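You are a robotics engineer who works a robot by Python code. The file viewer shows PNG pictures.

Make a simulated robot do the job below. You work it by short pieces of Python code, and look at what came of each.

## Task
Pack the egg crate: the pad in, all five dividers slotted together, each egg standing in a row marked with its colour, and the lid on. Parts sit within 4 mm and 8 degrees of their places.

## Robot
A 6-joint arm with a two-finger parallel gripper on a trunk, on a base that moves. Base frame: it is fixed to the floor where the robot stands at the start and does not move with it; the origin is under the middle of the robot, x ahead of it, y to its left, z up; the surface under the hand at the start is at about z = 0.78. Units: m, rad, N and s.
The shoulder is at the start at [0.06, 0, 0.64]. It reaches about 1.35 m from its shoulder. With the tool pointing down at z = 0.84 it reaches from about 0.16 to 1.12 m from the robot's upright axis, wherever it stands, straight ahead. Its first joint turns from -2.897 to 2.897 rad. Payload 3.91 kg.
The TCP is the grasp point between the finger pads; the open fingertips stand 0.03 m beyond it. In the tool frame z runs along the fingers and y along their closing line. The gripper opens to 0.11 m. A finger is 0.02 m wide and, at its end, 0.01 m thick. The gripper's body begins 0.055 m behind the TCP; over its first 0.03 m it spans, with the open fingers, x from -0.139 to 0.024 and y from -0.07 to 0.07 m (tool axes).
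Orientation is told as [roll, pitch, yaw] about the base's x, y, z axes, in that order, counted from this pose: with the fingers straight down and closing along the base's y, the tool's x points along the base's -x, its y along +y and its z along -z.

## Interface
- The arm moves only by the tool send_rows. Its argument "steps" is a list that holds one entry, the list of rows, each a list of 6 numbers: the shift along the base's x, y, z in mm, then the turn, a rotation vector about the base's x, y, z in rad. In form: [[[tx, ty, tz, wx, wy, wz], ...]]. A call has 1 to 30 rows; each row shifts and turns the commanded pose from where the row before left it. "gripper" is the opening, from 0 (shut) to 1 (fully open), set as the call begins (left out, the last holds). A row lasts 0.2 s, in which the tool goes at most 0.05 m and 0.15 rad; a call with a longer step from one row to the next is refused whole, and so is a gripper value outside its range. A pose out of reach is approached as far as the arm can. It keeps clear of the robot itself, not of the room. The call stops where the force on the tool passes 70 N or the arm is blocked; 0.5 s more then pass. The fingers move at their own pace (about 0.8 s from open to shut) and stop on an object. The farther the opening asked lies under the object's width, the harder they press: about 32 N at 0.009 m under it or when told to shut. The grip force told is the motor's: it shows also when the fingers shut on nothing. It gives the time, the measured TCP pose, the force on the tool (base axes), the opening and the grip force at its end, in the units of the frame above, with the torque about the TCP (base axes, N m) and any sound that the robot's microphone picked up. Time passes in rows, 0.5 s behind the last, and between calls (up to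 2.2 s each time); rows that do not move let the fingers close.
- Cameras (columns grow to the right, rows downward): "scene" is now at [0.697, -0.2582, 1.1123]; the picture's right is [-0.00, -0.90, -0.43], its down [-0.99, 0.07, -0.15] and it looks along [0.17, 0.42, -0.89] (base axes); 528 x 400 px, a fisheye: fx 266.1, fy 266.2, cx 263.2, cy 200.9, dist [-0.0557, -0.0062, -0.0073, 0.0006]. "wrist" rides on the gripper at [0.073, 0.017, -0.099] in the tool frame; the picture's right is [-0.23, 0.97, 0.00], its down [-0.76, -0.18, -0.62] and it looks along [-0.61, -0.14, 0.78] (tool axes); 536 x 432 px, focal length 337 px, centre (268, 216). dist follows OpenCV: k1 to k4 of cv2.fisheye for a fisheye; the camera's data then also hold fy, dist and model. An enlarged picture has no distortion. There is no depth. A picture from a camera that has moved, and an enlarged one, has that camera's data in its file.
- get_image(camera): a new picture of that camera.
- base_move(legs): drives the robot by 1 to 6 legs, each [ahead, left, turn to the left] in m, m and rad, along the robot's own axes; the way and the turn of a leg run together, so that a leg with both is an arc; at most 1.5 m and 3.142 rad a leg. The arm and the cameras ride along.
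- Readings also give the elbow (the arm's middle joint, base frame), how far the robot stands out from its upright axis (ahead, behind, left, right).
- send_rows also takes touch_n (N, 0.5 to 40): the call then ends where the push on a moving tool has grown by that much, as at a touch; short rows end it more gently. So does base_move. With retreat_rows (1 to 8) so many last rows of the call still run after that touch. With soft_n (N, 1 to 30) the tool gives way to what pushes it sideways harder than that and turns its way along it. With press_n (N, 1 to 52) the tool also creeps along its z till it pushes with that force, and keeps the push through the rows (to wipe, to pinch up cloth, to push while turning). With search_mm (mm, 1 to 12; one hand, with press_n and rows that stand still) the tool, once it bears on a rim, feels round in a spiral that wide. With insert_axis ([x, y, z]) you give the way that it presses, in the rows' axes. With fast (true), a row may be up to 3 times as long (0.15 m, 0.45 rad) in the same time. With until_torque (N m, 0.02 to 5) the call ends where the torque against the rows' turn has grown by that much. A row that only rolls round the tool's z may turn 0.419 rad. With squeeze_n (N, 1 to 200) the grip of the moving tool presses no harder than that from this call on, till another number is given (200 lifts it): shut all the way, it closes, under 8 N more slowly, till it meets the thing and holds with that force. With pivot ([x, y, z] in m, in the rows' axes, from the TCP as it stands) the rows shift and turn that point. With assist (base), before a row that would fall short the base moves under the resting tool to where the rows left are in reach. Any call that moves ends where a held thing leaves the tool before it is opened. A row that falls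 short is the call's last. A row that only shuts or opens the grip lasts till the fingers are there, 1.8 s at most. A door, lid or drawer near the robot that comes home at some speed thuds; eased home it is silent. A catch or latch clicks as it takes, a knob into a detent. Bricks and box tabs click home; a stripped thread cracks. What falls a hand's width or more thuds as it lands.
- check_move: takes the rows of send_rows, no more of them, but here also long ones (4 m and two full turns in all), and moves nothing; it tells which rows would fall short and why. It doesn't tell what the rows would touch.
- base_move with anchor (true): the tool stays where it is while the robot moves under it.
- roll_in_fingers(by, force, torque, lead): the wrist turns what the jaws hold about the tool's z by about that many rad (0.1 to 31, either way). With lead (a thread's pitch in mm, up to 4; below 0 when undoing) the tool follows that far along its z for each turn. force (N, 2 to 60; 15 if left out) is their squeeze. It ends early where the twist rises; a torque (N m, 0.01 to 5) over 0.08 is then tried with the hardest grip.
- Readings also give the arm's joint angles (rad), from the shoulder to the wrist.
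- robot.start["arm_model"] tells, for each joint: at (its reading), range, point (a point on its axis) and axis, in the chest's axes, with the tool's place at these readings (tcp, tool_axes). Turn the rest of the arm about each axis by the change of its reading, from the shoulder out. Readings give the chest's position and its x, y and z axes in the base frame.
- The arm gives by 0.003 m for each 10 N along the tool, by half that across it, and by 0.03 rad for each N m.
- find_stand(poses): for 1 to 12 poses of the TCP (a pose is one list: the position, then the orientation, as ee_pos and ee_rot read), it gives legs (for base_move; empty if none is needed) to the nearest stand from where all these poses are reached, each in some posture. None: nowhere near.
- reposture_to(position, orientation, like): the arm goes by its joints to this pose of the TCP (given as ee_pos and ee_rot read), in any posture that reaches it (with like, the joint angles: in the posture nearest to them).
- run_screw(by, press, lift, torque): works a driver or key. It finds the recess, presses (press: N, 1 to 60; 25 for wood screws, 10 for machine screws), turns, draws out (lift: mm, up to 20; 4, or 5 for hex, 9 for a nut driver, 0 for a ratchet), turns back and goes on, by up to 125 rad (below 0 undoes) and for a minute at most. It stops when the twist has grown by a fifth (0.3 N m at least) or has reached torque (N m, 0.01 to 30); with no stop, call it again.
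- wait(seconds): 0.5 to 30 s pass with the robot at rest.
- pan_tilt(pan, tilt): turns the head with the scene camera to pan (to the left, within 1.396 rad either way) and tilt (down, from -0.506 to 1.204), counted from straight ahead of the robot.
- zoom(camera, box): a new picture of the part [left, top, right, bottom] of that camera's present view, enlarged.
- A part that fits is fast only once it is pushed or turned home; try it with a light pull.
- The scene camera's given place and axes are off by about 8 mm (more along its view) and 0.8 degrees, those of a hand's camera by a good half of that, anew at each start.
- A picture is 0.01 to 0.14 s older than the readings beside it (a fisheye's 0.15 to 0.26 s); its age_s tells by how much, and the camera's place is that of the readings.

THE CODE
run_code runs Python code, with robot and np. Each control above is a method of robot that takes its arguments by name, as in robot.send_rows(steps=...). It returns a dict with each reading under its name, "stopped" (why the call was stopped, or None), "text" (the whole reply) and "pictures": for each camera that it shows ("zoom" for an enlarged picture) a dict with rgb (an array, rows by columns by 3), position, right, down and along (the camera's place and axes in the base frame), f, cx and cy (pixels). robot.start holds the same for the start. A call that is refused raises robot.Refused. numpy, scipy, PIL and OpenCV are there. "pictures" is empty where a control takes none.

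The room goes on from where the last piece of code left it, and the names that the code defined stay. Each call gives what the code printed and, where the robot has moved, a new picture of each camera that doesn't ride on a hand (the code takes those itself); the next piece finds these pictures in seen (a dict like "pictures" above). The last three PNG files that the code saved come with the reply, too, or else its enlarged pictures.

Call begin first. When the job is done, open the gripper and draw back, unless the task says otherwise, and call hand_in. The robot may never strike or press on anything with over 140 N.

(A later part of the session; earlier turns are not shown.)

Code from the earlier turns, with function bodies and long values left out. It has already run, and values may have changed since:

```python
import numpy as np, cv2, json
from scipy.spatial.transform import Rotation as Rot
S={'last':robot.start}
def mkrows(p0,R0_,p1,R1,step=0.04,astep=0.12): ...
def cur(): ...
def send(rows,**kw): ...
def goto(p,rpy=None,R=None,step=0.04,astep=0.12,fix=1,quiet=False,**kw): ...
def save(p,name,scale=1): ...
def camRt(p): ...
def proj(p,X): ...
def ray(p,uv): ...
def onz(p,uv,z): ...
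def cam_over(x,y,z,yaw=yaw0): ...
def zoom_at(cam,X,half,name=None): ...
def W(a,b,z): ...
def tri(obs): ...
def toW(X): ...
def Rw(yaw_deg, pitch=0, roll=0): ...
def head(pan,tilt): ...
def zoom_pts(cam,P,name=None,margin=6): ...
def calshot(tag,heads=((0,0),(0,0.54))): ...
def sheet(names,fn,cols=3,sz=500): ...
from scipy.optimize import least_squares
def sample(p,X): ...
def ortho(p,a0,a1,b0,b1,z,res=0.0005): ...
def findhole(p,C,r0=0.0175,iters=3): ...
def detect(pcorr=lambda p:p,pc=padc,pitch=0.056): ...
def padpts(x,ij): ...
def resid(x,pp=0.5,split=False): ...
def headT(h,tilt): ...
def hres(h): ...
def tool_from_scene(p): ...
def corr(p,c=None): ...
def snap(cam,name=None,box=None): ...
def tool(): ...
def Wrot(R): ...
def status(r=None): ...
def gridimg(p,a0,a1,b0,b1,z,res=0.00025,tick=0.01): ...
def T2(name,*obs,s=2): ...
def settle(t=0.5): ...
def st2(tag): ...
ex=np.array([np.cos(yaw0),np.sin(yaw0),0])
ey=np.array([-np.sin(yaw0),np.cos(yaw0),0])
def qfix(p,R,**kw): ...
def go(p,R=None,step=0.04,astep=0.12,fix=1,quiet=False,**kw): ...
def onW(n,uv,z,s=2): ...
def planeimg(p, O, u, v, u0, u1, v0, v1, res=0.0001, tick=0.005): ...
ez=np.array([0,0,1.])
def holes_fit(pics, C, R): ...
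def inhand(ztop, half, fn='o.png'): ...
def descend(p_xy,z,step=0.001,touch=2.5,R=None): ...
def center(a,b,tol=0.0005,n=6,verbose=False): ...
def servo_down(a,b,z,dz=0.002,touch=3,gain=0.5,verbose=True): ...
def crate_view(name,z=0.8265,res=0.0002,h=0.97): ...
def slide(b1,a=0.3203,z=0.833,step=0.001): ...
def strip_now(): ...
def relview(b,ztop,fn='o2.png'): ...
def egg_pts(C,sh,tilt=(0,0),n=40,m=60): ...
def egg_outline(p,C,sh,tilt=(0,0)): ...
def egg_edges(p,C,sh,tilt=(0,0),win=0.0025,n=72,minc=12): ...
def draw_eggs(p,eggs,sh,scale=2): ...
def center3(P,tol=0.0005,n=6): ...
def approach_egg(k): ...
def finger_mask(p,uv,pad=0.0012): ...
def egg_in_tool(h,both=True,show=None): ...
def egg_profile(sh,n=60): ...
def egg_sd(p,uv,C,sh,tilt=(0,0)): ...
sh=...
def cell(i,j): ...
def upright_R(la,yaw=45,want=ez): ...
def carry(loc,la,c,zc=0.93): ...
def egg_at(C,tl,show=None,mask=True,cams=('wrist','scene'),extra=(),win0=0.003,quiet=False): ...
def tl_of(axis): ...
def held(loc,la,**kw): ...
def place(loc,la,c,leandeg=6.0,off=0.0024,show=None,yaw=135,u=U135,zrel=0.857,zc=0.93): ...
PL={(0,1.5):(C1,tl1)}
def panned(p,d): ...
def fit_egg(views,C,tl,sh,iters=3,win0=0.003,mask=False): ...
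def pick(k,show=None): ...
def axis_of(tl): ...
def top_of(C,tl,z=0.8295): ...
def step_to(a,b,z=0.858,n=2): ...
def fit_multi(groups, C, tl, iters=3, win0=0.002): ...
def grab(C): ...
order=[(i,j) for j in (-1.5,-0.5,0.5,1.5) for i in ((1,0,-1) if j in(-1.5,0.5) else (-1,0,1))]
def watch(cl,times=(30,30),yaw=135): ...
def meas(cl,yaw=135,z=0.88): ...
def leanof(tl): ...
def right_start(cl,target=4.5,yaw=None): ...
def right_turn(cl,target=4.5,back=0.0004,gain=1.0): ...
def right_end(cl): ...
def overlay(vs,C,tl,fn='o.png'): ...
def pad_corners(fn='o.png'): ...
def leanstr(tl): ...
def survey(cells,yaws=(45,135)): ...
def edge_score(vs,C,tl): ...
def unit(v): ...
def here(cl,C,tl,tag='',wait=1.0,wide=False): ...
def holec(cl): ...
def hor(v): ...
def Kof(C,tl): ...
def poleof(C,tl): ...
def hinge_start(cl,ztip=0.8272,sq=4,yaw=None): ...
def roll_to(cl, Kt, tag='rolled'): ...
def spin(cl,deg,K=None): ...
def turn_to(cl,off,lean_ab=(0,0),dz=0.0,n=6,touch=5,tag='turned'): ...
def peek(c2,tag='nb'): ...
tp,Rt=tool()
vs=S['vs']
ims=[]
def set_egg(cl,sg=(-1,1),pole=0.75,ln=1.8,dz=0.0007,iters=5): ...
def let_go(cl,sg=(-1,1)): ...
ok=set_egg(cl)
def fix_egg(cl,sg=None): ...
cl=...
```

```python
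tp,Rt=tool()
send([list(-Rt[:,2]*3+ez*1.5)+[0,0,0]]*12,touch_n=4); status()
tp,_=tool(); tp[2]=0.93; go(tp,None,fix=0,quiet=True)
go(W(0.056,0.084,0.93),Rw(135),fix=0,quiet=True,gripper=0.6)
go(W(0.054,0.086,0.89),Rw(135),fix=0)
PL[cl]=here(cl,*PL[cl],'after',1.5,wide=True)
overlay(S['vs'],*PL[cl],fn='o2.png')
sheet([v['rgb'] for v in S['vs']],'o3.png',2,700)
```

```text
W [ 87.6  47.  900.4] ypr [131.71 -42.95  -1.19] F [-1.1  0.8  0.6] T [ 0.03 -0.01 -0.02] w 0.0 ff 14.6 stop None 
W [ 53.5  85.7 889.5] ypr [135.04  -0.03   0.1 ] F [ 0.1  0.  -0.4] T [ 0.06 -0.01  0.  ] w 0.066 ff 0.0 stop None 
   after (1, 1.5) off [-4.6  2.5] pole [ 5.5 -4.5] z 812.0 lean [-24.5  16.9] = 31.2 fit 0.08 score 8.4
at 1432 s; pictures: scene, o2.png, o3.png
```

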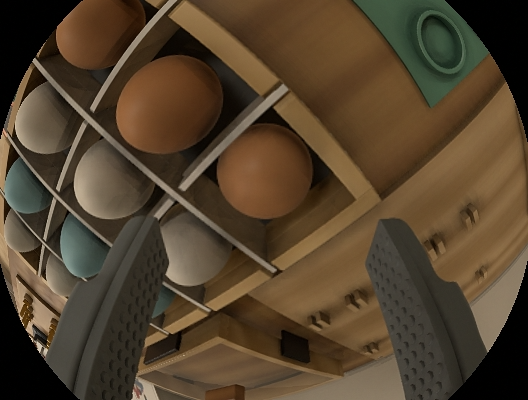

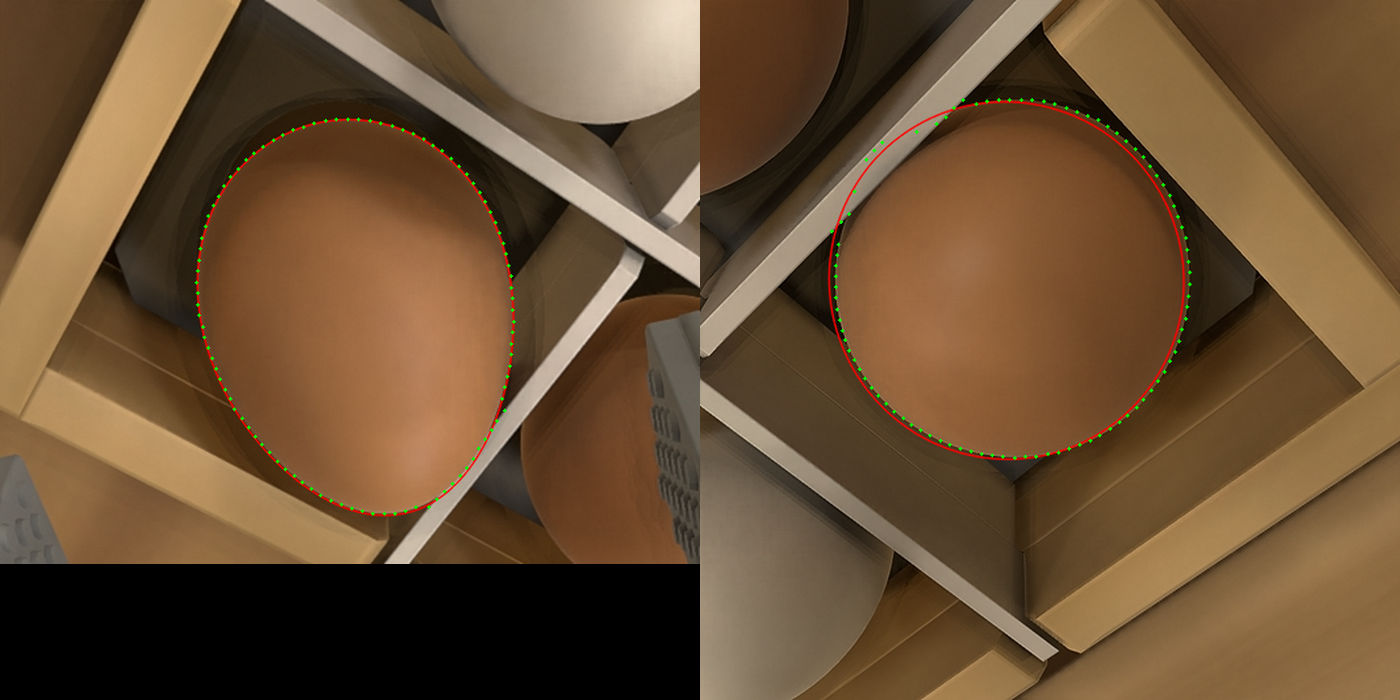

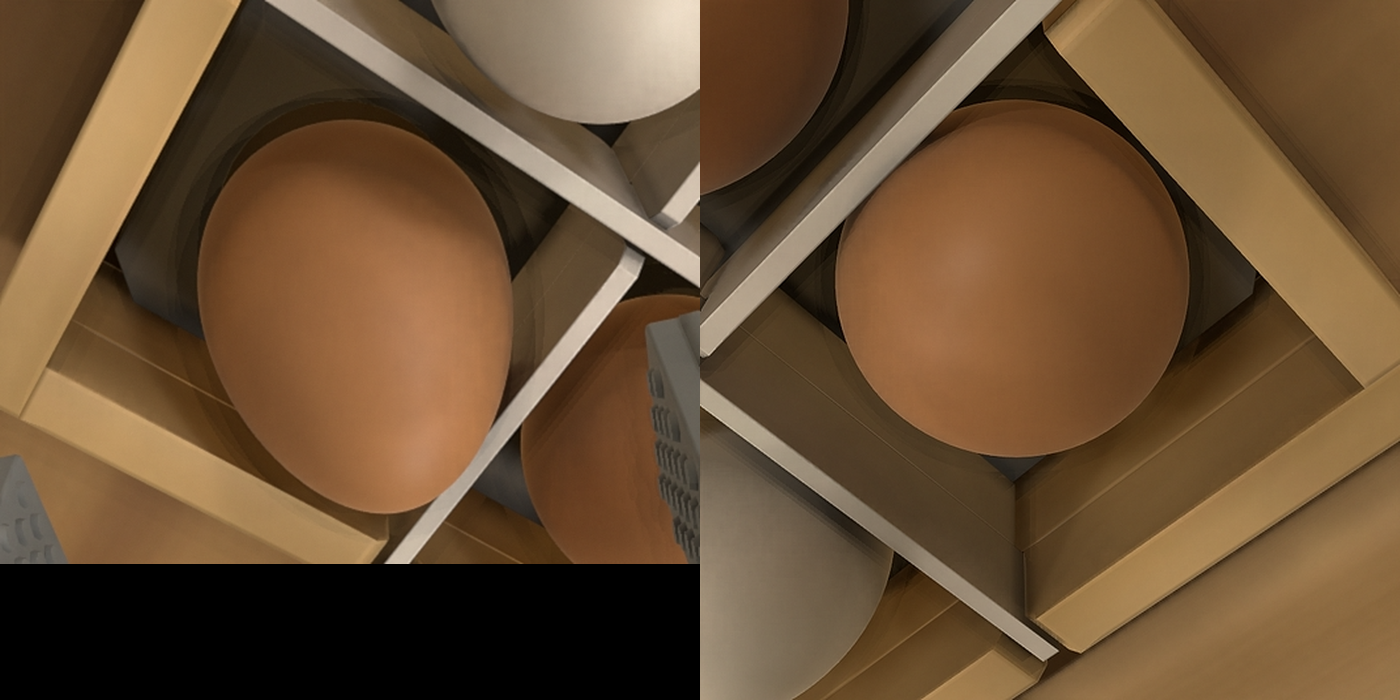

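```python
def extents(C,tl,d,zmin):
    P=egg_pts(C,sh,tl,120,120); P=P[P[:,2]>zmin]; s_=P@d; i,j=s_.argmin(),s_.argmax(); return P[i],P[j]
def rigid_start(cl,bias=0.0015,ztip=0.8268,yaw=None,close=True,sq=4.5):
    C,tl=PL[cl]; ln,w_=leanof(tl)
    if yaw is None: yaw=np.degrees(np.arctan2(w_@ey,w_@ex))-90; yaw=(yaw+45)%180-45
    tp,_=tool(); assert tp[2]>0.878
    P=C.copy(); P[2]=0.885; R=Rw(yaw); go(P,R,fix=0,quiet=True,gripper=0.45)
    C,tl=here(cl,C,tl,'before',1.5,wide=True); PL[cl]=(C,tl); ln,w_=leanof(tl)
    y_=R[:,1]; p0,p1=extents(C,tl,y_,ztip+0.001); mid=(p0+p1)/2; wid=(p1-p0)@y_
    P=mid+y_*0.0003-y_*np.sign(y_@w_)*bias; P[2]=ztip+0.030
    op=wid+2*bias+0.005; print('   width',round(wid*1000,1),'open',round(op*1000,1))
    go(P+ez*0.022,R,step=0.01,quiet=True,gripper=op/0.11)
    r=go(P+ez*0.002,R,step=0.003,touch_n=2,fix=0,quiet=True); assert not r['stopped']
    for i in range(8):
        p0_,_=tool(); e=P-p0_
        if np.hypot(*e[:2])<0.0005 and -0.0004<e[2]<0.0004: break
        send([list(e*650)+[0,0,0],[0]*6],touch_n=2)
    status()
    if close:
        send([[0]*6]*9,gripper=0,squeeze_n=sq); status()
        PL[cl]=here(cl,C,tl,'clamped',wide=True)
rigid_start(cl,bias=0.002)
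overlay(S['vs'],*PL[cl])
```

```text
before (1, 1.5) off [-4.2  2.8] pole [ 6.2 -3.8] z 812.0 lean [-25.1  15.8] = 31.2 fit 0.1 score 9.5
   width 38.9 open 47.9
W [ 49.3  88.  857. ] ypr [55.43 -0.05  0.02] F [-0.9 -0.2 -0.3] T [ 0.02 -0.   -0.01] w 0.0485 ff 0.0 stop None 
W [ 48.6  87.7 857.8] ypr [55.43 -0.3  -0.16] F [0.4 0.5 2.3] T [-0.01 -0.01 -0.01] w 0.0348 ff 4.0 stop None 
   clamped (1, 1.5) off [-2.2  2.7] pole [ 6.9 -3.4] z 812.0 lean [-22.   14.5] = 27.4 fit 0.09 score 7.8
at 1448 s; pictures: scene, o.png
```

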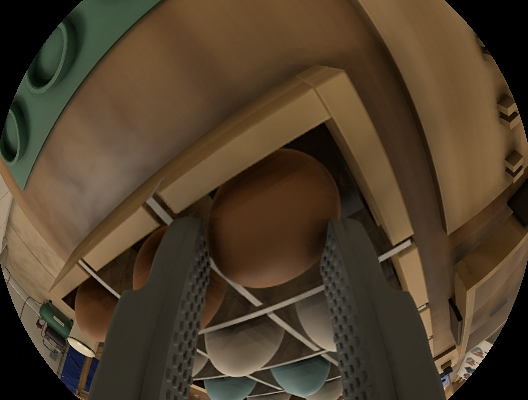

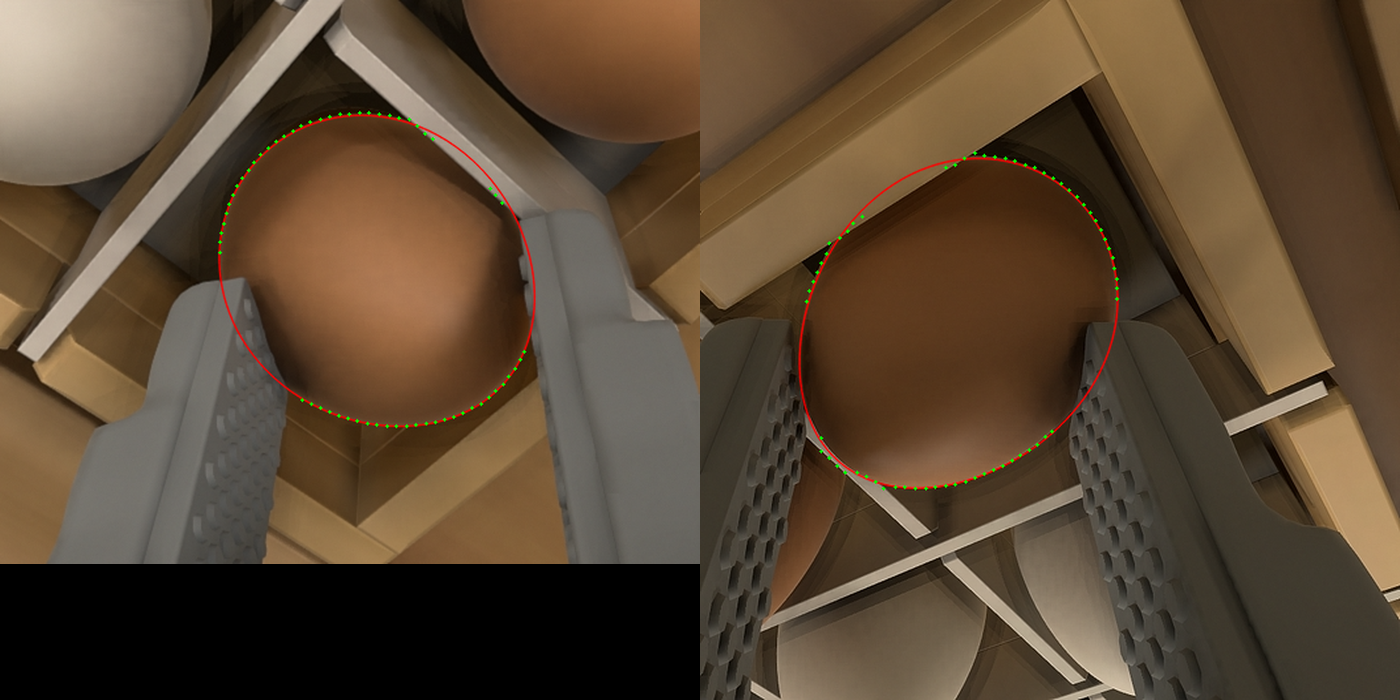

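```python
import inspect
print(cl, PL[cl])
print(status())
```

```text
(1, 1.5) (array([0.6788, 0.0712, 0.812 ]), array([-0.2635, -0.399 ]))
W [ 48.6  87.7 857.8] ypr [55.43 -0.3  -0.15] F [0.  0.2 1.4] T [ 0.   -0.03 -0.03] w 0.0348 ff 4.3 stop None 
None
at 1448 s; pictures: none, as the robot has not moved
```

```python
print(leanstr(PL[cl][1]))
turn_to(cl,(-1.7,1.7),(-11.5,7.5),dz=0.0006,n=6,touch=4)
overlay(S['vs'],*PL[cl])
```

```text
[-22.   14.5] = 27.4
W [ 58.6  80.6 859.1] ypr [55.41 -0.26 13.47] F [0.4 0.3 0.4] T [-0.01 -0.03 -0.04] w 0.033 ff 4.1 stop stopped in row 8: the force on the tool changed by as much as was asked; the commanded pose now lies on the row's line, as far along as the tool got 
   turned (1, 1.5) off [-2.1  2.1] pole [ 1.5 -0.2] z 812.1 lean [-8.5  5.4] = 10.2 fit 0.11 score 8.3
at 1451 s; pictures: scene, o.png
```

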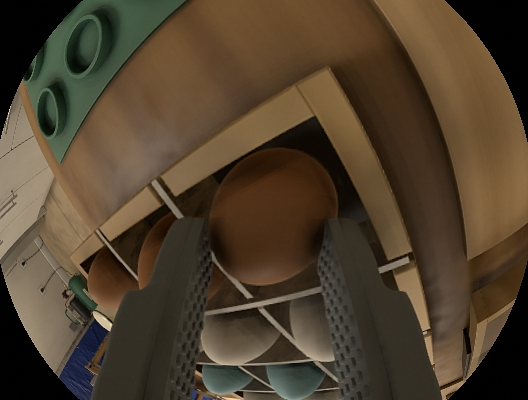

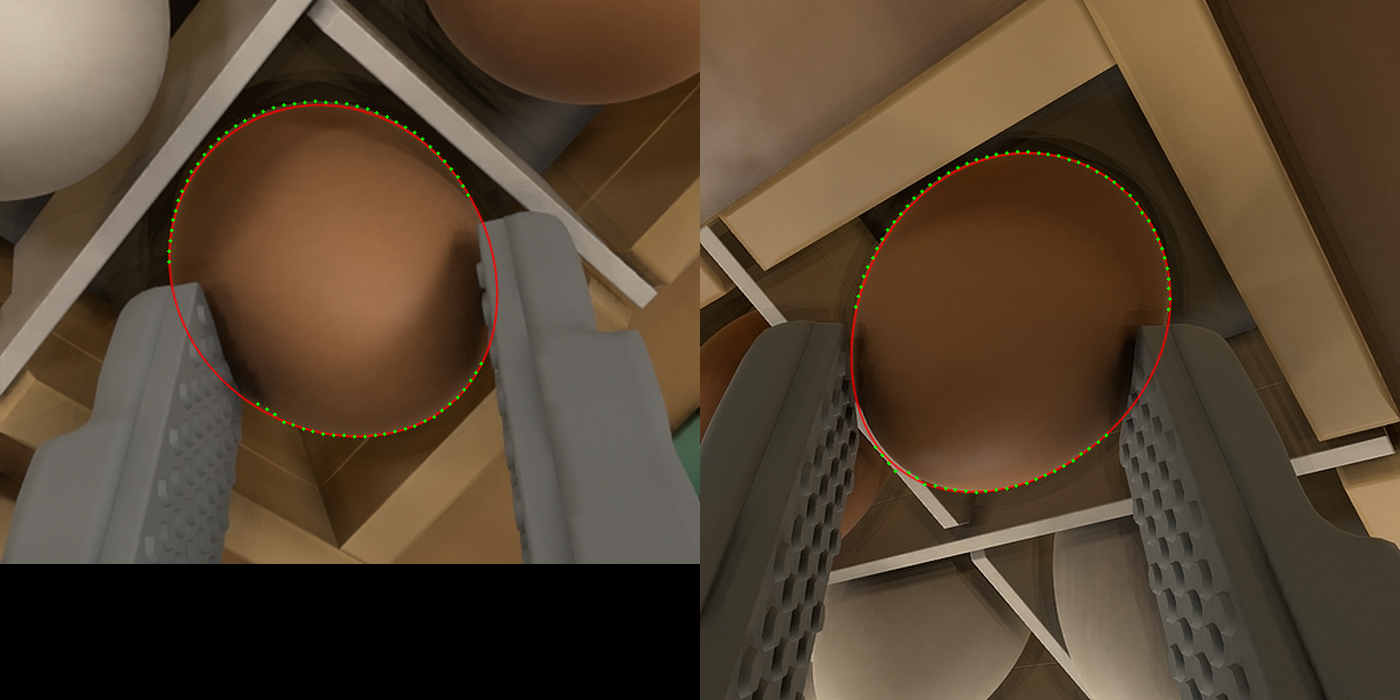

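```python
C,tl=PL[cl]
send([[0]*6]*2+[[0,0,0.4,0,0,0]]*2+[[0]*6]*2,gripper=0.335); status()
tp,Rt=tool(); up=-Rt[:,2]
send([list(up*1.5)+[0,0,0]]*2); status()
send([[0]*6]*2,gripper=0.40)
send([list(up*4)+[0,0,0]]*6,touch_n=3); status()
P=C.copy(); P[2]=0.888
go(P,Rw(55),fix=0,gripper=0.6)
PL[cl]=here(cl,C,tl,'free',wait=1.5,wide=True)
```

```text
W [ 59.3  81.  858.8] ypr [55.41 -0.19 13.5 ] F [ 0.4 -0.4 -0.3] T [-0.01  0.03  0.01] w 0.0372 ff 0.1 stop None 
W [ 59.7  80.2 862.8] ypr [55.41 -0.2  13.5 ] F [-0.5 -0.1 -1.1] T [-0.02 -0.02 -0.03] w 0.0372 ff 0.1 stop None 
W [ 63.4  77.5 886. ] ypr [55.41 -0.14 13.53] F [-0.5  0.3  0.4] T [ 0.   -0.01 -0.02] w 0.0441 ff 0.1 stop None 
W [ 54.5  85.8 887.9] ypr [55.17 -0.31  0.06] F [ 0.4 -0.7 -0.7] T [-0.01  0.02  0.  ] w 0.066 ff 0.1 stop None 
   free (1, 1.5) off [-1.4  2.8] pole [ 2.4 -1.9] z 812.0 lean [-9.2 11.4] = 14.8 fit 0.11 score 9.8
at 1458 s; pictures: scene, 3757_zoom.png, 3760_zoom.png
```

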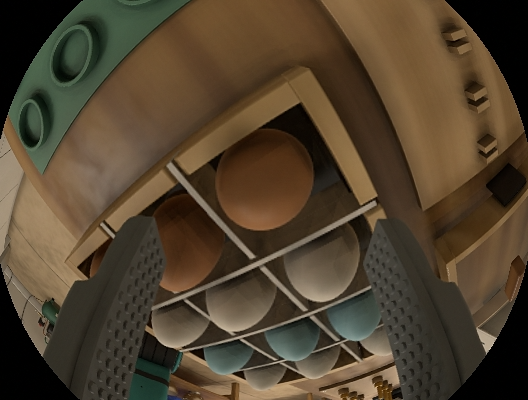

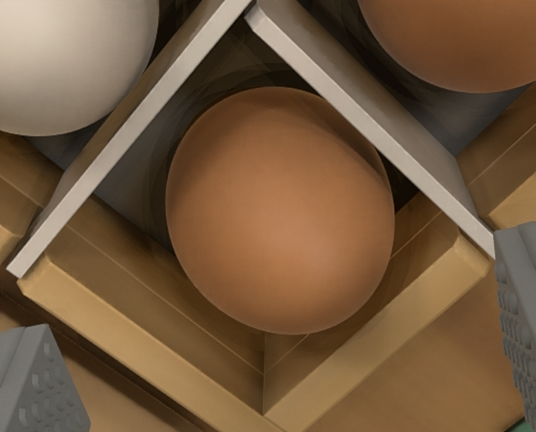

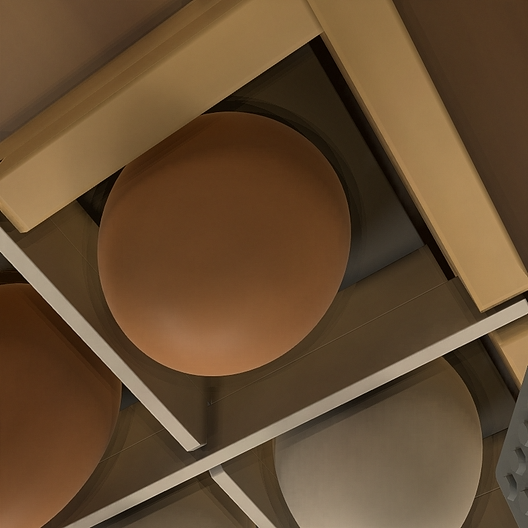

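```python
print(order)
GV=survey(order)
pad_corners()
```

```text
[(1, -1.5), (0, -1.5), (-1, -1.5), (-1, -0.5), (0, -0.5), (1, -0.5), (1, 0.5), (0, 0.5), (-1, 0.5), (-1, 1.5), (0, 1.5), (1, 1.5)]
(-1, -1.5) off cell [-2.3  2.8] = 3.6 z 811.4 lean [-9.  11.7] = 14.9 fit 0.09
(-1, -0.5) off cell [-1.8  2.8] = 3.3 z 811.4 lean [-8.9 12. ] = 15.1 fit 0.08
(-1, 0.5) off cell [-1.4  2.8] = 3.1 z 811.3 lean [-9.  11.7] = 15.0 fit 0.09
(-1, 1.5) off cell [-0.5  3. ] = 3.0 z 811.3 lean [-8.2 12.7] = 15.3 fit 0.09
(0, -1.5) off cell [-2.   2.8] = 3.4 z 811.3 lean [-8.8 13.5] = 16.3 fit 0.09
(0, -0.5) off cell [1.9 1.9] = 2.7 z 811.7 lean [8.2 6.6] = 10.6 fit 0.09
(0, 0.5) off cell [-1.1  2.8] = 3.0 z 811.3 lean [-8.8 13.6] = 16.4 fit 0.09
(0, 1.5) off cell [-1.4 -1.9] = 2.4 z 811.9 lean [-9.6 -6.3] = 11.6 fit 0.07
(1, -1.5) off cell [2.  1.4] = 2.4 z 811.8 lean [5.2 7.9] = 9.5 fit 0.1
(1, -0.5) off cell [-2.4  1.5] = 2.8 z 811.9 lean [-7.1  3.9] = 8.2 fit 0.1
(1, 0.5) off cell [-1.9  2.4] = 3.1 z 811.5 lean [-8.   9.8] = 12.8 fit 0.09
(1, 1.5) off cell [-1.6  2.7] = 3.1 z 811.4 lean [-8.7 11. ] = 14.2 fit 0.1
at 1537 s; pictures: scene, o.png
```

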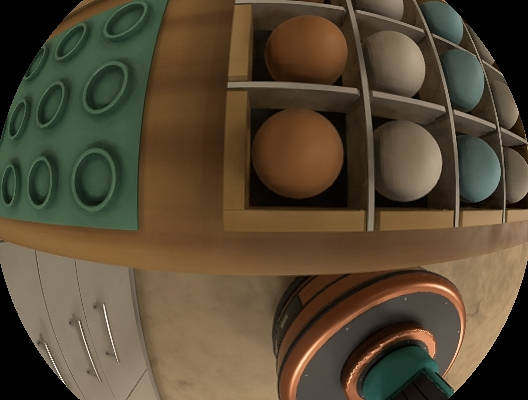

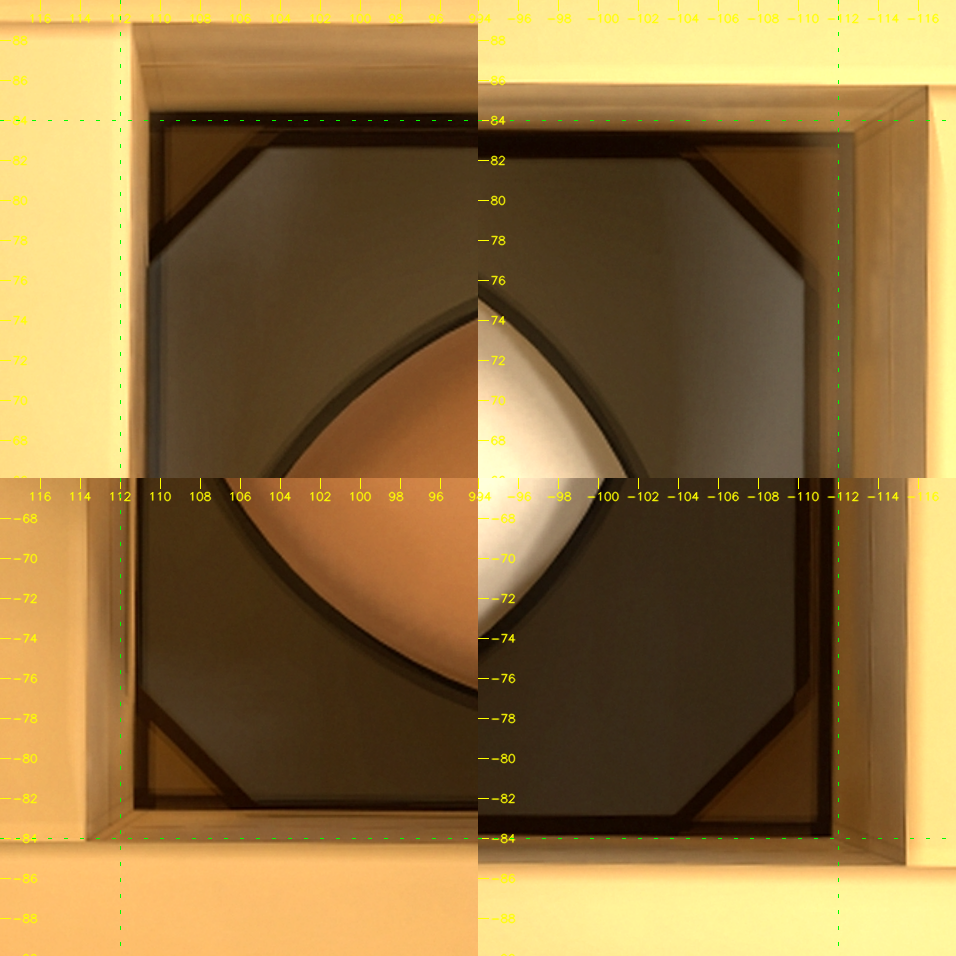

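```python
r_,z_=egg_profile(sh,400)
for s in range(-24,33,2):
    i=np.argmin(abs(z_*1000-s)); i=min(max(i,1),len(z_)-2)
    print(s,round(r_[i]*1000,2),round(np.degrees(np.arctan((r_[i+1]-r_[i-1])/(z_[i+1]-z_[i-1]))),1),end=' | ')
print()
for c_ in sorted(PL):
    C,tl=PL[c_]; print(c_,'K',np.round((toW(Kof(C,tl))[:2]-0.056*np.array(c_))*1000,2),'pole',np.round((toW(poleof(C,tl))[:2]-0.056*np.array(c_))*1000,2))
```

```text
-24 0.19 89.5 | -22 8.27 66.8 | -20 11.97 54.9 | -18 14.36 46.2 | -16 16.21 38.6 | -14 17.58 32.3 | -12 18.75 26.2 | -10 19.57 21.2 | -8 20.3 16.1 | -6 20.75 12.0 | -4 21.12 7.8 | -2 21.32 4.1 | 0 21.4 0.7 | 2 21.37 -2.6 | 4 21.22 -5.7 | 6 20.97 -8.6 | 8 20.61 -11.5 | 10 20.16 -14.2 | 12 19.61 -16.8 | 14 18.91 -19.7 | 16 18.19 -22.3 | 18 17.3 -25.1 | 20 16.24 -28.2 | 22 15.08 -31.5 | 24 13.85 -34.9 | 26 12.31 -39.3 | 28 10.58 -44.6 | 30 8.24 -52.5 | 32 5.0 -65.5 | 
(-1, -1.5) K [-1.88  2.25] pole [ 1.45 -2.08]
(-1, -0.5) K [-1.43  2.24] pole [ 1.88 -2.2 ]
(-1, 0.5) K [-1.05  2.29] pole [ 2.28 -2.06]
(-1, 1.5) K [-0.17  2.41] pole [ 2.87 -2.3 ]
(0, -1.5) K [-1.59  2.23] pole [ 1.66 -2.77]
(0, -0.5) K [1.56 1.59] pole [-1.49 -0.85]
(0, 0.5) K [-0.76  2.2 ] pole [ 2.51 -2.82]
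(0, 1.5) K [-0.94 -1.65] pole [2.63 0.69]
(1, -1.5) K [1.74 1.09] pole [-0.19 -1.83]
(1, -0.5) K [-2.04  1.35] pole [ 0.59 -0.1 ]
(1, 0.5) K [-1.55  2.01] pole [ 1.41 -1.62]
(1, 1.5) K [-1.2   2.19] pole [ 2.03 -1.88]
at 1537 s; pictures: none, as the robot has not moved
```

```python
def hcen(cl): return np.array([0.2+0.005*56*cl[1],0.3-0.003*56*cl[0]])
def est(cl):
    C,tl=PL[cl]; a_=axis_of(tl); lv=np.degrees([a_@ex,a_@ey]); o=(toW(C)[:2]-0.056*np.array(cl))*1000
    return o,o-23.7*np.radians(lv),lv
def pose_of(cl,po,lv,dz=0.0):
    l=np.radians(lv); a_=ex*l[0]+ey*l[1]+ez*np.sqrt(1-l@l); o=po+23.7*l
    return W(0.056*cl[0]+o[0]/1000,0.056*cl[1]+o[1]/1000,0.8121+dz),tl_of(a_)
def clearance(cl,P,R,op):
    m=1
    for c_ in PL:
        if c_==cl: continue
        Q=egg_pts(PL[c_][0],sh,PL[c_][1],40,60); Q=Q[Q[:,2]>P[2]-0.031]; L=(Q-P)@R
        dx=np.maximum(abs(L[:,0])-0.0105,0); dy=np.maximum(np.maximum(op/2-abs(L[:,1]),abs(L[:,1])-op/2-0.014),0)
        m=min(m,np.hypot(dx,dy).min())
    return m
def roll_pinch(cl,ztip=0.8269,sq=4.5,lmin=2.5):
    tp,_=tool(); assert tp[2]>0.878
    def plan():
        o,po,lv=est(cl); sg=np.sign(lv); hc=hcen(cl)
        lt=sg*np.minimum(np.maximum(lmin,np.degrees((-1.0-sg*(po-hc))/21.2)),np.maximum(abs(lv)-1.5,0.5*abs(lv)))
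        d=lv-lt; ang=np.degrees(np.arctan2(d[1],d[0])); a0=np.degrees(np.arctan2(sg[1],sg[0]))
        ang=a0+np.clip((ang-a0+180)%360-180,-12,12)
        return po,lv,lt,(ang-90+10)%180-10
    po,lv,lt,yaw=plan()
    P=PL[cl][0].copy(); P[2]=0.885; go(P,Rw(yaw),fix=0,quiet=True,gripper=0.6,step=0.03)
    PL[cl]=here(cl,*PL[cl],'before',1.2)
    po,lv,lt,yaw=plan(); R=Rw(yaw); y_=R[:,1]
    C1,tl1=pose_of(cl,po,lt); p0,p1=extents(C1,tl1,y_,ztip+0.001); P=(p0+p1)/2
    q0,q1=extents(*PL[cl],y_,ztip-0.001); half=max(abs((q0-P)@y_),abs((q1-P)@y_)); op=2*half+0.004
    P=P+y_*0.0003; P[2]=ztip+0.030; cle=clearance(cl,P,R,op)
    print('   aim lean',np.round(lt,1),'yaw',round(yaw,1),'open',round(op*1000,1),'clear',round(cle*1000,1)); assert cle>0.002
    go(P+ez*0.022,R,step=0.01,quiet=True,gripper=op/0.11)
    r=go(P+ez*0.002,R,step=0.003,touch_n=2,fix=0,quiet=True); assert not r['stopped']
    for i in range(10):
        p0_,_=tool(); e=P-p0_
        if np.hypot(*e[:2])<0.0005 and -0.0003<e[2]<0.0005: break
        send([list(e*650)+[0,0,0],[0]*6],touch_n=2)
    status()
    send([[0]*6]*9,gripper=0,squeeze_n=sq); status()
    PL[cl]=here(cl,C1,tl1,'clamped',0.6,wide=True)
head(0,0.54)
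cl=(1,1.5)
roll_pinch(cl)
if S['r']['contact_force'][2]<2.0:
    C,tl=PL[cl]; t0,_=tool()
    send([[0,0,0.85,0,0,0]]*3+[[0]*6]); status(); t1,_=tool()
    PL[cl]=here(cl,C+t1-t0,tl,'lifted',0.5); status()
    PL[cl]=here(cl,*PL[cl],'later',2); status()
overlay(S['vs'],*PL[cl])
```

```text
before (1, 1.5) off [-1.4  2.9] pole [ 2.1 -1.5] z 812.0 lean [-8.5 10.7] = 13.9 fit 0.08 score 9.4
   aim lean [-2.5  2.5] yaw 36.2 open 53.2 clear 4.7
W [ 56.1  84.3 856.4] ypr [36.1  -0.14 -0.1 ] F [ 0.1 -0.2  0.2] T [-0.01  0.01 -0.02] w 0.0539 ff 0.1 stop None 
W [ 56.5  84.5 857.2] ypr [36.1   0.15 -0.2 ] F [0.4 0.3 2.9] T [-0.04 -0.05  0.01] w 0.0335 ff 4.6 stop None 
   clamped (1, 1.5) off [ 0.2 -0.9] pole [ 2.8 -2.4] z 812.2 lean [-6.1  3.6] = 7.1 fit 0.08 score 7.8
at 1551 s; pictures: scene, o.png
```

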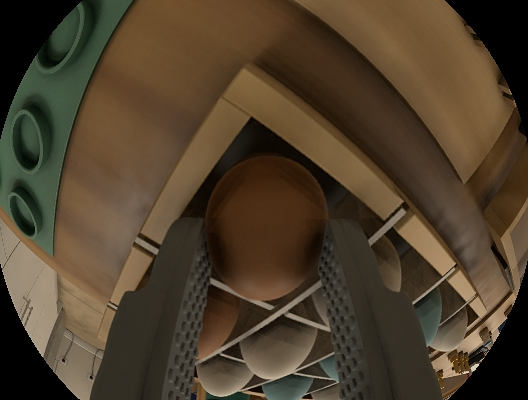

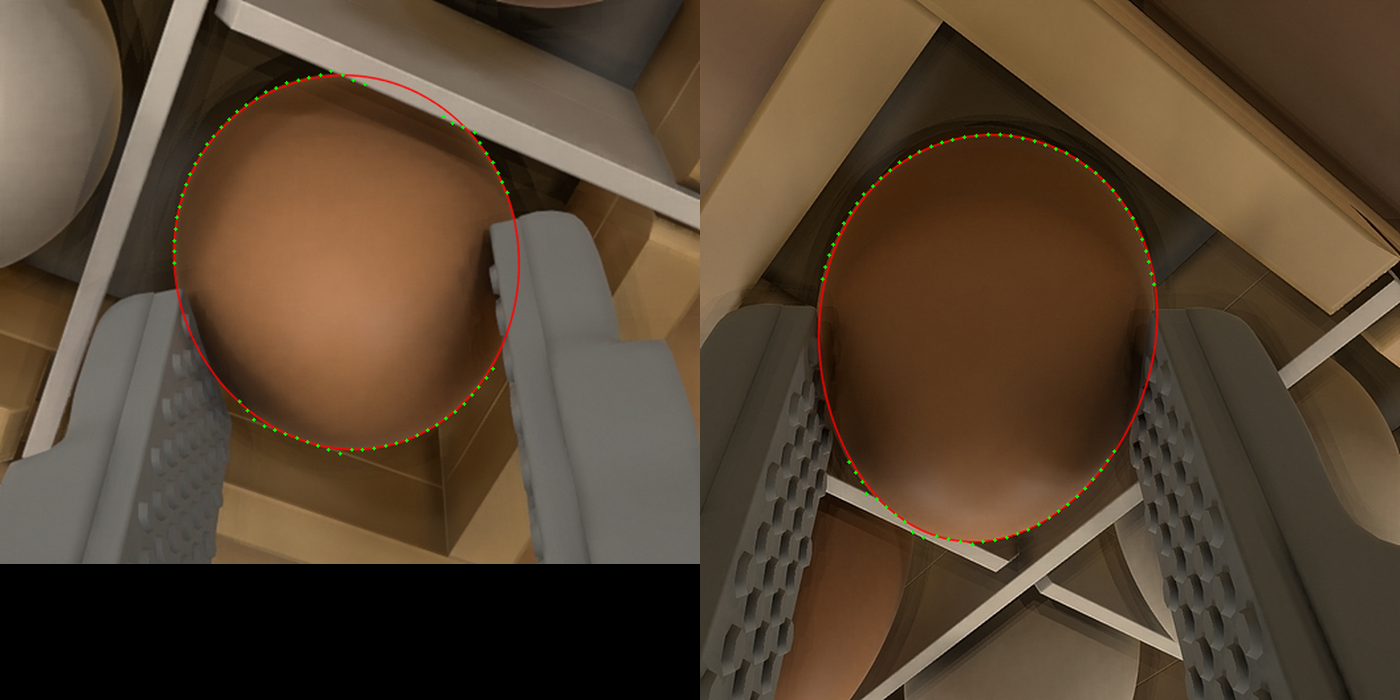

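```python
C,tl=PL[cl]; t0,_=tool()
send([[0,0,1.0,0,0,0]]*4+[[0]*6]); status(); t1,_=tool()
def here2(cl,C,tl,tag='',wait=0.5):
    # no prior on height
    if wait: settle(wait)
    cc=W(0.056*cl[0],0.056*cl[1],0.813)
    box=[cc+np.array([a,b,c])*0.025 for a in(-1,1) for b in(-1,1) for c in (-0.8,1.2)]
    vs=[zoom_pts(cm,box,margin=0) for cm in ('wrist','scene')]
    for v in vs: v['w']=S['r']['grip_width']
    res=[]
    for z0 in (C[2],0.8121):
        C_=C.copy(); C_[2]=z0; tl_=np.array(tl); d=0.0
        for it in range(4):
            E=[finger_mask(v,egg_edges(panned(v,d),C_,sh,tl_,win=0.002 if it<2 else 0.001,n=100,minc=8)) for v in vs]
            def rs(x): return np.concatenate([egg_sd(panned(v,x[5]*5),e,C_+x[:3],sh,x[3:5]*30)*1000 for v,e in zip(vs,E) if len(e)]+[[x[5]*200]])
            f=least_squares(rs,np.r_[0,0,0,tl_/30,d/5],x_scale=0.001,loss='cauchy',f_scale=0.2)
            C_=C_+f.x[:3]; tl_=f.x[3:5]*30; d=f.x[5]*5
        res.append((edge_score(vs,C_,tl_),C_,tl_,np.median(abs(f.fun))))
    sc,C,tl,e=max(res,key=lambda t_:t_[0]); o=(toW(C)[:2]-0.056*np.array(cl))*1000; a_=axis_of(tl); po=o-23.7*np.array([a_@ex,a_@ey])
    tp,Rt=tool()
    print('  ',tag,cl,'off',np.round(o,1),'pole',np.round(po,1),'z',round(C[2]*1000,1),'lean',leanstr(tl),'fit',round(e,2),'score',round(sc,1),'in tool',np.round((C-tp)@Rt*1000,1),'w',S['r']['grip_width'])
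    S['vs']=vs
    return C,tl
PL[cl]=here2(cl,C+t1-t0-ez*0.001,tl,'lifted',0.5); status()
PL[cl]=here2(cl,*PL[cl],'later',2); status()
overlay(S['vs'],*PL[cl])
```

```text
W [ 56.4  84.4 860.5] ypr [36.11  0.24 -0.13] F [ 0.4 -0.7 -0.6] T [ 0.   -0.01 -0.01] w 0.0319 ff 3.7 stop None 
   lifted (1, 1.5) off [-0.7 -0.5] pole [ 0.7 -0.1] z 813.0 lean [-3.4 -1. ] = 3.5 fit 0.08 score 7.9 in tool [ 1.3  0.  47.4] w 0.0319
W [ 56.5  84.4 860.4] ypr [36.11  0.25 -0.13] F [-0.  -0.2 -0.4] T [ 0.03 -0.01 -0.01] w 0.0319 ff 3.8 stop None 
   later (1, 1.5) off [-0.7 -0.5] pole [ 0.7 -0.1] z 813.0 lean [-3.4 -1. ] = 3.5 fit 0.08 score 7.9 in tool [ 1.3  0.1 47.4] w 0.0319
W [ 56.5  84.4 860.4] ypr [36.11  0.25 -0.13] F [-0.6 -0.7 -0.7] T [ 0.01 -0.02  0.02] w 0.0319 ff 3.9 stop None
at 1555 s; pictures: scene, o.png
```

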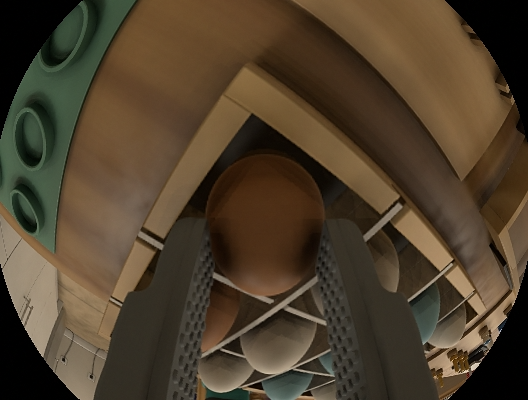

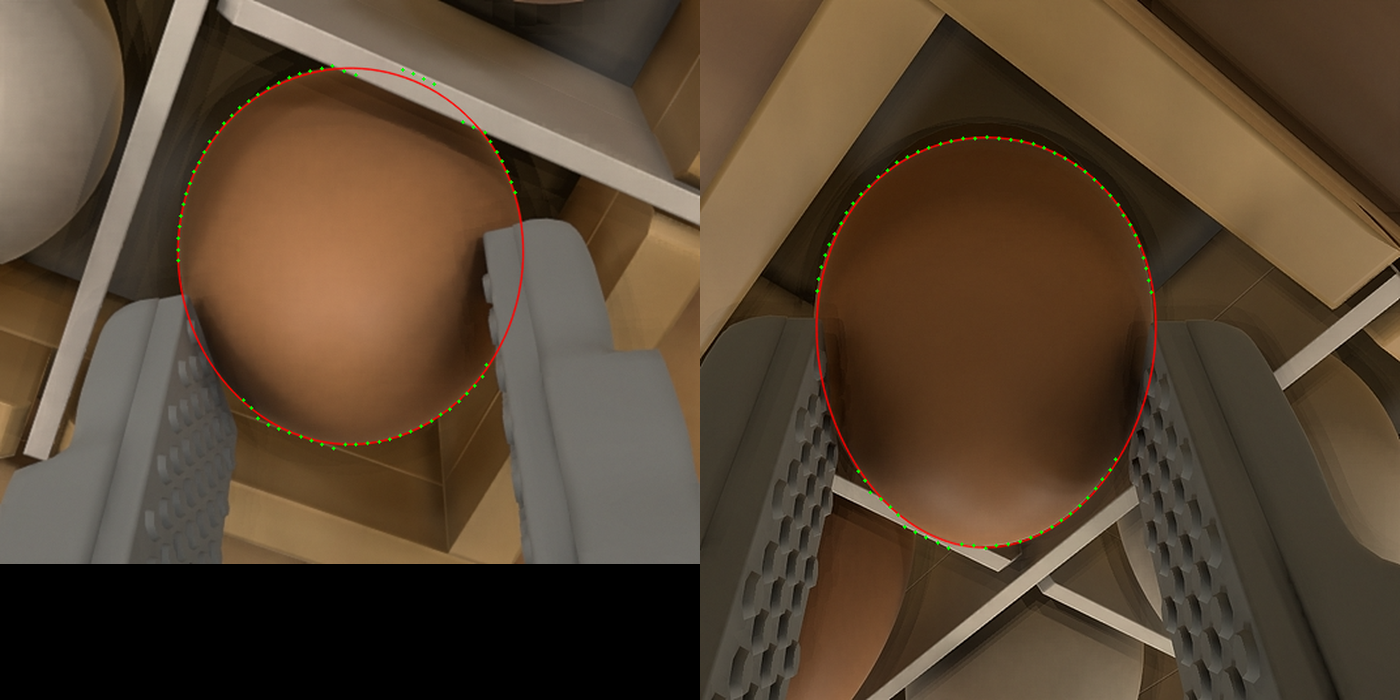

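```python
def predict(cl,sg):
    o,po,lv=est(cl); hc=hcen(cl); K=po+21.2*np.radians(lv)
    return np.degrees((hc+sg*1.8-po)/21.2),(sg*(K-hc))
def aim_egg(cl,sg=None,iters=7,dz=0.0006):
    o,po,lv=est(cl)
    if sg is None: sg=np.sign(lv)
    sg=np.array(sg,float); hc=hcen(cl); w0=S['r']['grip_width']
    for i in range(iters):
        o,po,lv=est(cl); C,tl=PL[cl]; fl,kk=predict(cl,sg)
        if (lv*sg).min()>0.9 and np.hypot(*fl)<5.3 and kk.max()<1.85 and C[2]<0.8134: print('   ok, expect',np.round(fl,1)); return True
        if S['r']['grip_width']<w0-0.0015 or S['r']['grip_width']<0.029: print('   grip slipping'); return False
        lt=sg*np.clip(lv*sg,1.5,2.6); lt=np.where(abs(lt-lv)<0.35,lv,sg*np.clip(lv*sg,1.8,2.3))
        pt=hc+sg*(1.42-21.2*np.radians(abs(lt)))
        C1,tl1=pose_of(cl,pt,lt,dz); a0=axis_of(tl); a1=axis_of(tl1)
        rv=np.cross(a0,a1); Q=Rot.from_rotvec(rv).as_matrix(); tp,Rt=tool(); P=C1+Q@(tp-C)
        if np.degrees(np.arccos(-(Q@Rt)[2,2]))>9: print('   tool would tilt too far'); return False
        if np.linalg.norm(rv)>0.004:
            r=send([list((P-tp)*1000/3)+list(rv/3)]*3+[[0]*6]*2,touch_n=3)
            if r['stopped']: status(); return False
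            t1,R1=tool(); P=C1+R1@Rt.T@(tp-C)
        center3(P,tol=0.0003,n=4); t1,R1=tool(); Q=R1@Rt.T
        PL[cl]=here2(cl,t1+Q@(C-tp),tl_of(Q@a0),'moved',0.5)
    return False
def release(cl):
    C,tl=PL[cl]
    send([[0]*6]*5,gripper=0.36)
    send([[0]*6]*2,gripper=0.44); send([[0,0,5,0,0,0]]*6,touch_n=3)
    C=C.copy(); C[2]=0.812
    PL[cl]=here(cl,C,tl,'free',wait=1.5,wide=True)
    save(np.zeros((8,8,3),np.uint8),'o.png')
ok=aim_egg(cl); status()
if ok: release(cl)
```

```text
moved (1, 1.5) off [-0.6 -1.2] pole [ 0.5 -0.4] z 812.5 lean [-2.6 -1.9] = 3.2 fit 0.09 score 7.7 in tool [ 1.3  0.  47.4] w 0.0319
   moved (1, 1.5) off [-0.6 -1.2] pole [ 0.5 -0.4] z 812.5 lean [-2.6 -1.9] = 3.2 fit 0.08 score 7.7 in tool [ 1.3  0.  47.4] w 0.0319
   moved (1, 1.5) off [-0.6 -1.2] pole [ 0.5 -0.4] z 812.5 lean [-2.6 -1.9] = 3.2 fit 0.09 score 7.7 in tool [ 1.3  0.  47.4] w 0.0319
   moved (1, 1.5) off [-0.6 -1.2] pole [ 0.5 -0.4] z 812.5 lean [-2.7 -1.9] = 3.3 fit 0.08 score 7.7 in tool [ 1.3  0.  47.4] w 0.0319
   moved (1, 1.5) off [-0.6 -1.2] pole [ 0.5 -0.4] z 812.5 lean [-2.6 -1.8] = 3.2 fit 0.08 score 7.7 in tool [ 1.3  0.  47.4] w 0.0319
   moved (1, 1.5) off [-0.6 -1.2] pole [ 0.5 -0.4] z 812.5 lean [-2.6 -1.9] = 3.2 fit 0.08 score 7.7 in tool [ 1.3  0.  47.4] w 0.0319
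   moved (1, 1.5) off [-0.6 -1.2] pole [ 0.5 -0.4] z 812.5 lean [-2.7 -1.9] = 3.3 fit 0.08 score 7.7 in tool [ 1.3  0.  47.4] w 0.0319
W [ 57.2  83.  860. ] ypr [36.14  0.39  1.08] F [-0.3  0.2 -0.8] T [0.01 0.01 0.  ] w 0.0319 ff 3.5 stop None
at 1560 s; pictures: scene, 4125_zoom.png, 4133_zoom.png, 4136_zoom.png
```

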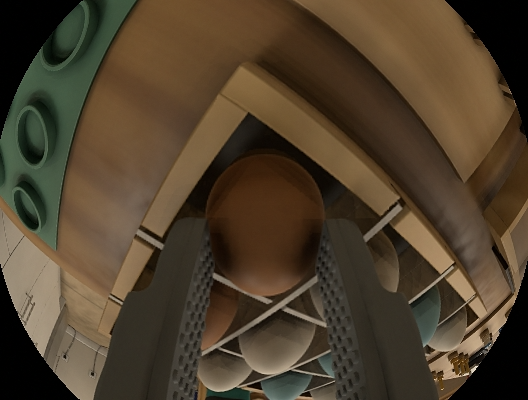

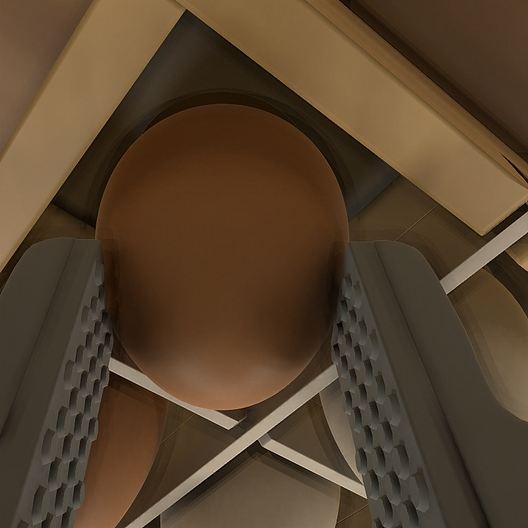

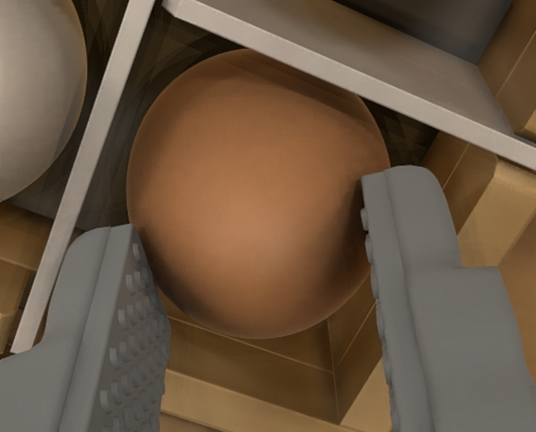

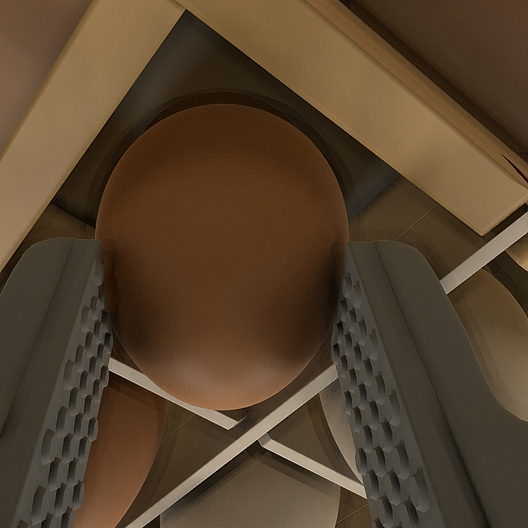

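```python
print(predict(cl,np.array([-1,-1])))
release(cl)
```

```text
(array([-4.5419, -3.4704]), array([1.1102, 1.2229]))
   free (1, 1.5) off [-0.7 -2.1] pole [ 0.2 -0.3] z 812.1 lean [-2.2 -4.4] = 5.0 fit 0.07 score 9.9
at 1565 s; pictures: scene, o.png
```

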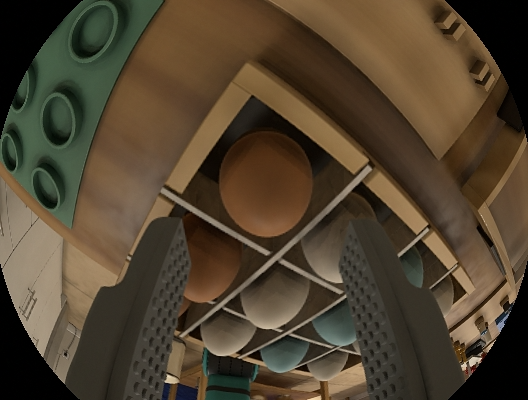

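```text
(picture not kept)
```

```python
def aim_egg(cl,sg=None,iters=6,dz=0.0006):
    o,po,lv=est(cl)
    if sg is None: sg=np.sign(lv)
    sg=np.array(sg,float); hc=hcen(cl); w0=S['r']['grip_width']
    for i in range(iters+1):
        o,po,lv=est(cl); C,tl=PL[cl]; fl,kk=predict(cl,sg)
        if (lv*sg).min()>1.0 and np.hypot(*fl)<(5.3 if i<2 else 5.9) and kk.max()<1.8 and C[2]<0.8133: print('   ok, expect',np.round(fl,1)); return True
        if i==iters: break
        if S['r']['grip_width']<w0-0.0015 or S['r']['grip_width']<0.029: print('   grip slipping'); return False
        lt=sg*np.clip(lv*sg,1.5,2.8); lt=np.where(abs(lt-lv)<0.01,lv,sg*np.clip(lv*sg,1.9,2.4))
        pt=hc+sg*(1.42-21.2*np.radians(abs(lt)))
        C1,tl1=pose_of(cl,pt,lt,dz); a0=axis_of(tl); a1=axis_of(tl1)
        rv=np.cross(a0,a1); Q=Rot.from_rotvec(rv).as_matrix(); tp,Rt=tool(); P=C1+Q@(tp-C)
        if np.degrees(np.arccos(-(Q@Rt)[2,2]))>9: print('   tool would tilt too far'); return False
        if np.linalg.norm(rv)>0.004:
            r=send([list((P-tp)*1000/3)+list(rv/3)]*3+[[0]*6]*2,touch_n=3)
            if r['stopped']: status(); return False
            t1,R1=tool(); P=C1+R1@Rt.T@(tp-C)
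        center3(P,tol=0.00025,n=4); t1,R1=tool(); Q=R1@Rt.T
        PL[cl]=here2(cl,t1+Q@(C-tp),tl_of(Q@a0),'moved',0.5)
    return False
def lift_egg(cl):
    C,tl=PL[cl]; t0,_=tool()
    send([[0,0,1.0,0,0,0]]*4+[[0]*6]); status(); t1,R1=tool()
    C1=C+t1-t0-ez*0.0024; a1=unit(axis_of(tl)*0.5+ez*0.5)
    PL[cl]=here2(cl,C1,tl_of(a1),'lifted',0.5)
    if PL[cl][0][2]<0.8126 and S['r']['grip_width']>0.030:
        C,tl=PL[cl]; send([[0,0,0.6,0,0,0]]*2+[[0]*6]); status(); t2,_=tool()
        PL[cl]=here2(cl,C+(t2-t1)*0.6,tl,'lifted',0.5)
    return PL[cl][0][2]>0.8125 and S['r']['grip_width']>0.029
def mend(cl):
    print('=====',cl); roll_pinch(cl)
    if not lift_egg(cl): print('not lifted'); return False
    if not aim_egg(cl): print('not aimed'); return False
    release(cl); return leanof(PL[cl][1])[0]<7
cl=(1,0.5)
ok=mend(cl)
if ok: meas((1,1.5),45,0.885)
```

```text
===== (1, 0.5)
   before (1, 0.5) off [-1.7  2.6] pole [ 1.7 -1.3] z 812.0 lean [-8.3  9.4] = 12.7 fit 0.08 score 9.4
   aim lean [-2.5  2.5] yaw 40.0 open 51.6 clear 4.3
W [ 55.8  28.4 856.9] ypr [39.9   0.14  0.11] F [ 0.9  0.4 -0.4] T [-0.   -0.02  0.01] w 0.0514 ff 0.1 stop None 
W [ 55.2  27.8 857.4] ypr [39.91 -0.17  0.07] F [ 1.  -1.4  1. ] T [-0.04  0.   -0.04] w 0.034 ff 4.0 stop None 
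   clamped (1, 0.5) off [-0.2 -0.5] pole [ 2.  -1.5] z 812.1 lean [-5.4  2.3] = 5.9 fit 0.08 score 8.2
W [ 55.4  28.5 860.8] ypr [39.89 -0.14 -0.06] F [ 0.9 -0.4  1. ] T [-0.06 -0.07  0.  ] w 0.03 ff 3.3 stop None 
   lifted (1, 0.5) off [0.6 2. ] pole [-0.4  1.5] z 812.2 lean [2.4 1.2] = 2.7 fit 0.07 score 8.4 in tool [-1.9  0.  48.7] w 0.0301
W [ 55.1  28.4 861.7] ypr [39.89 -0.08 -0.02] F [ 0.3 -0.1  0.7] T [-0.01 -0.03  0.02] w 0.0298 ff 2.5 stop None 
   lifted (1, 0.5) off [0.4 1.6] pole [-0.9  1.8] z 812.4 lean [ 3.3 -0.5] = 3.3 fit 0.08 score 8.3 in tool [-2.   0.4 49.5] w 0.0296
not lifted
at 1581 s; pictures: scene, 4197_zoom.png, 4205_zoom.png, 4208_zoom.png
```

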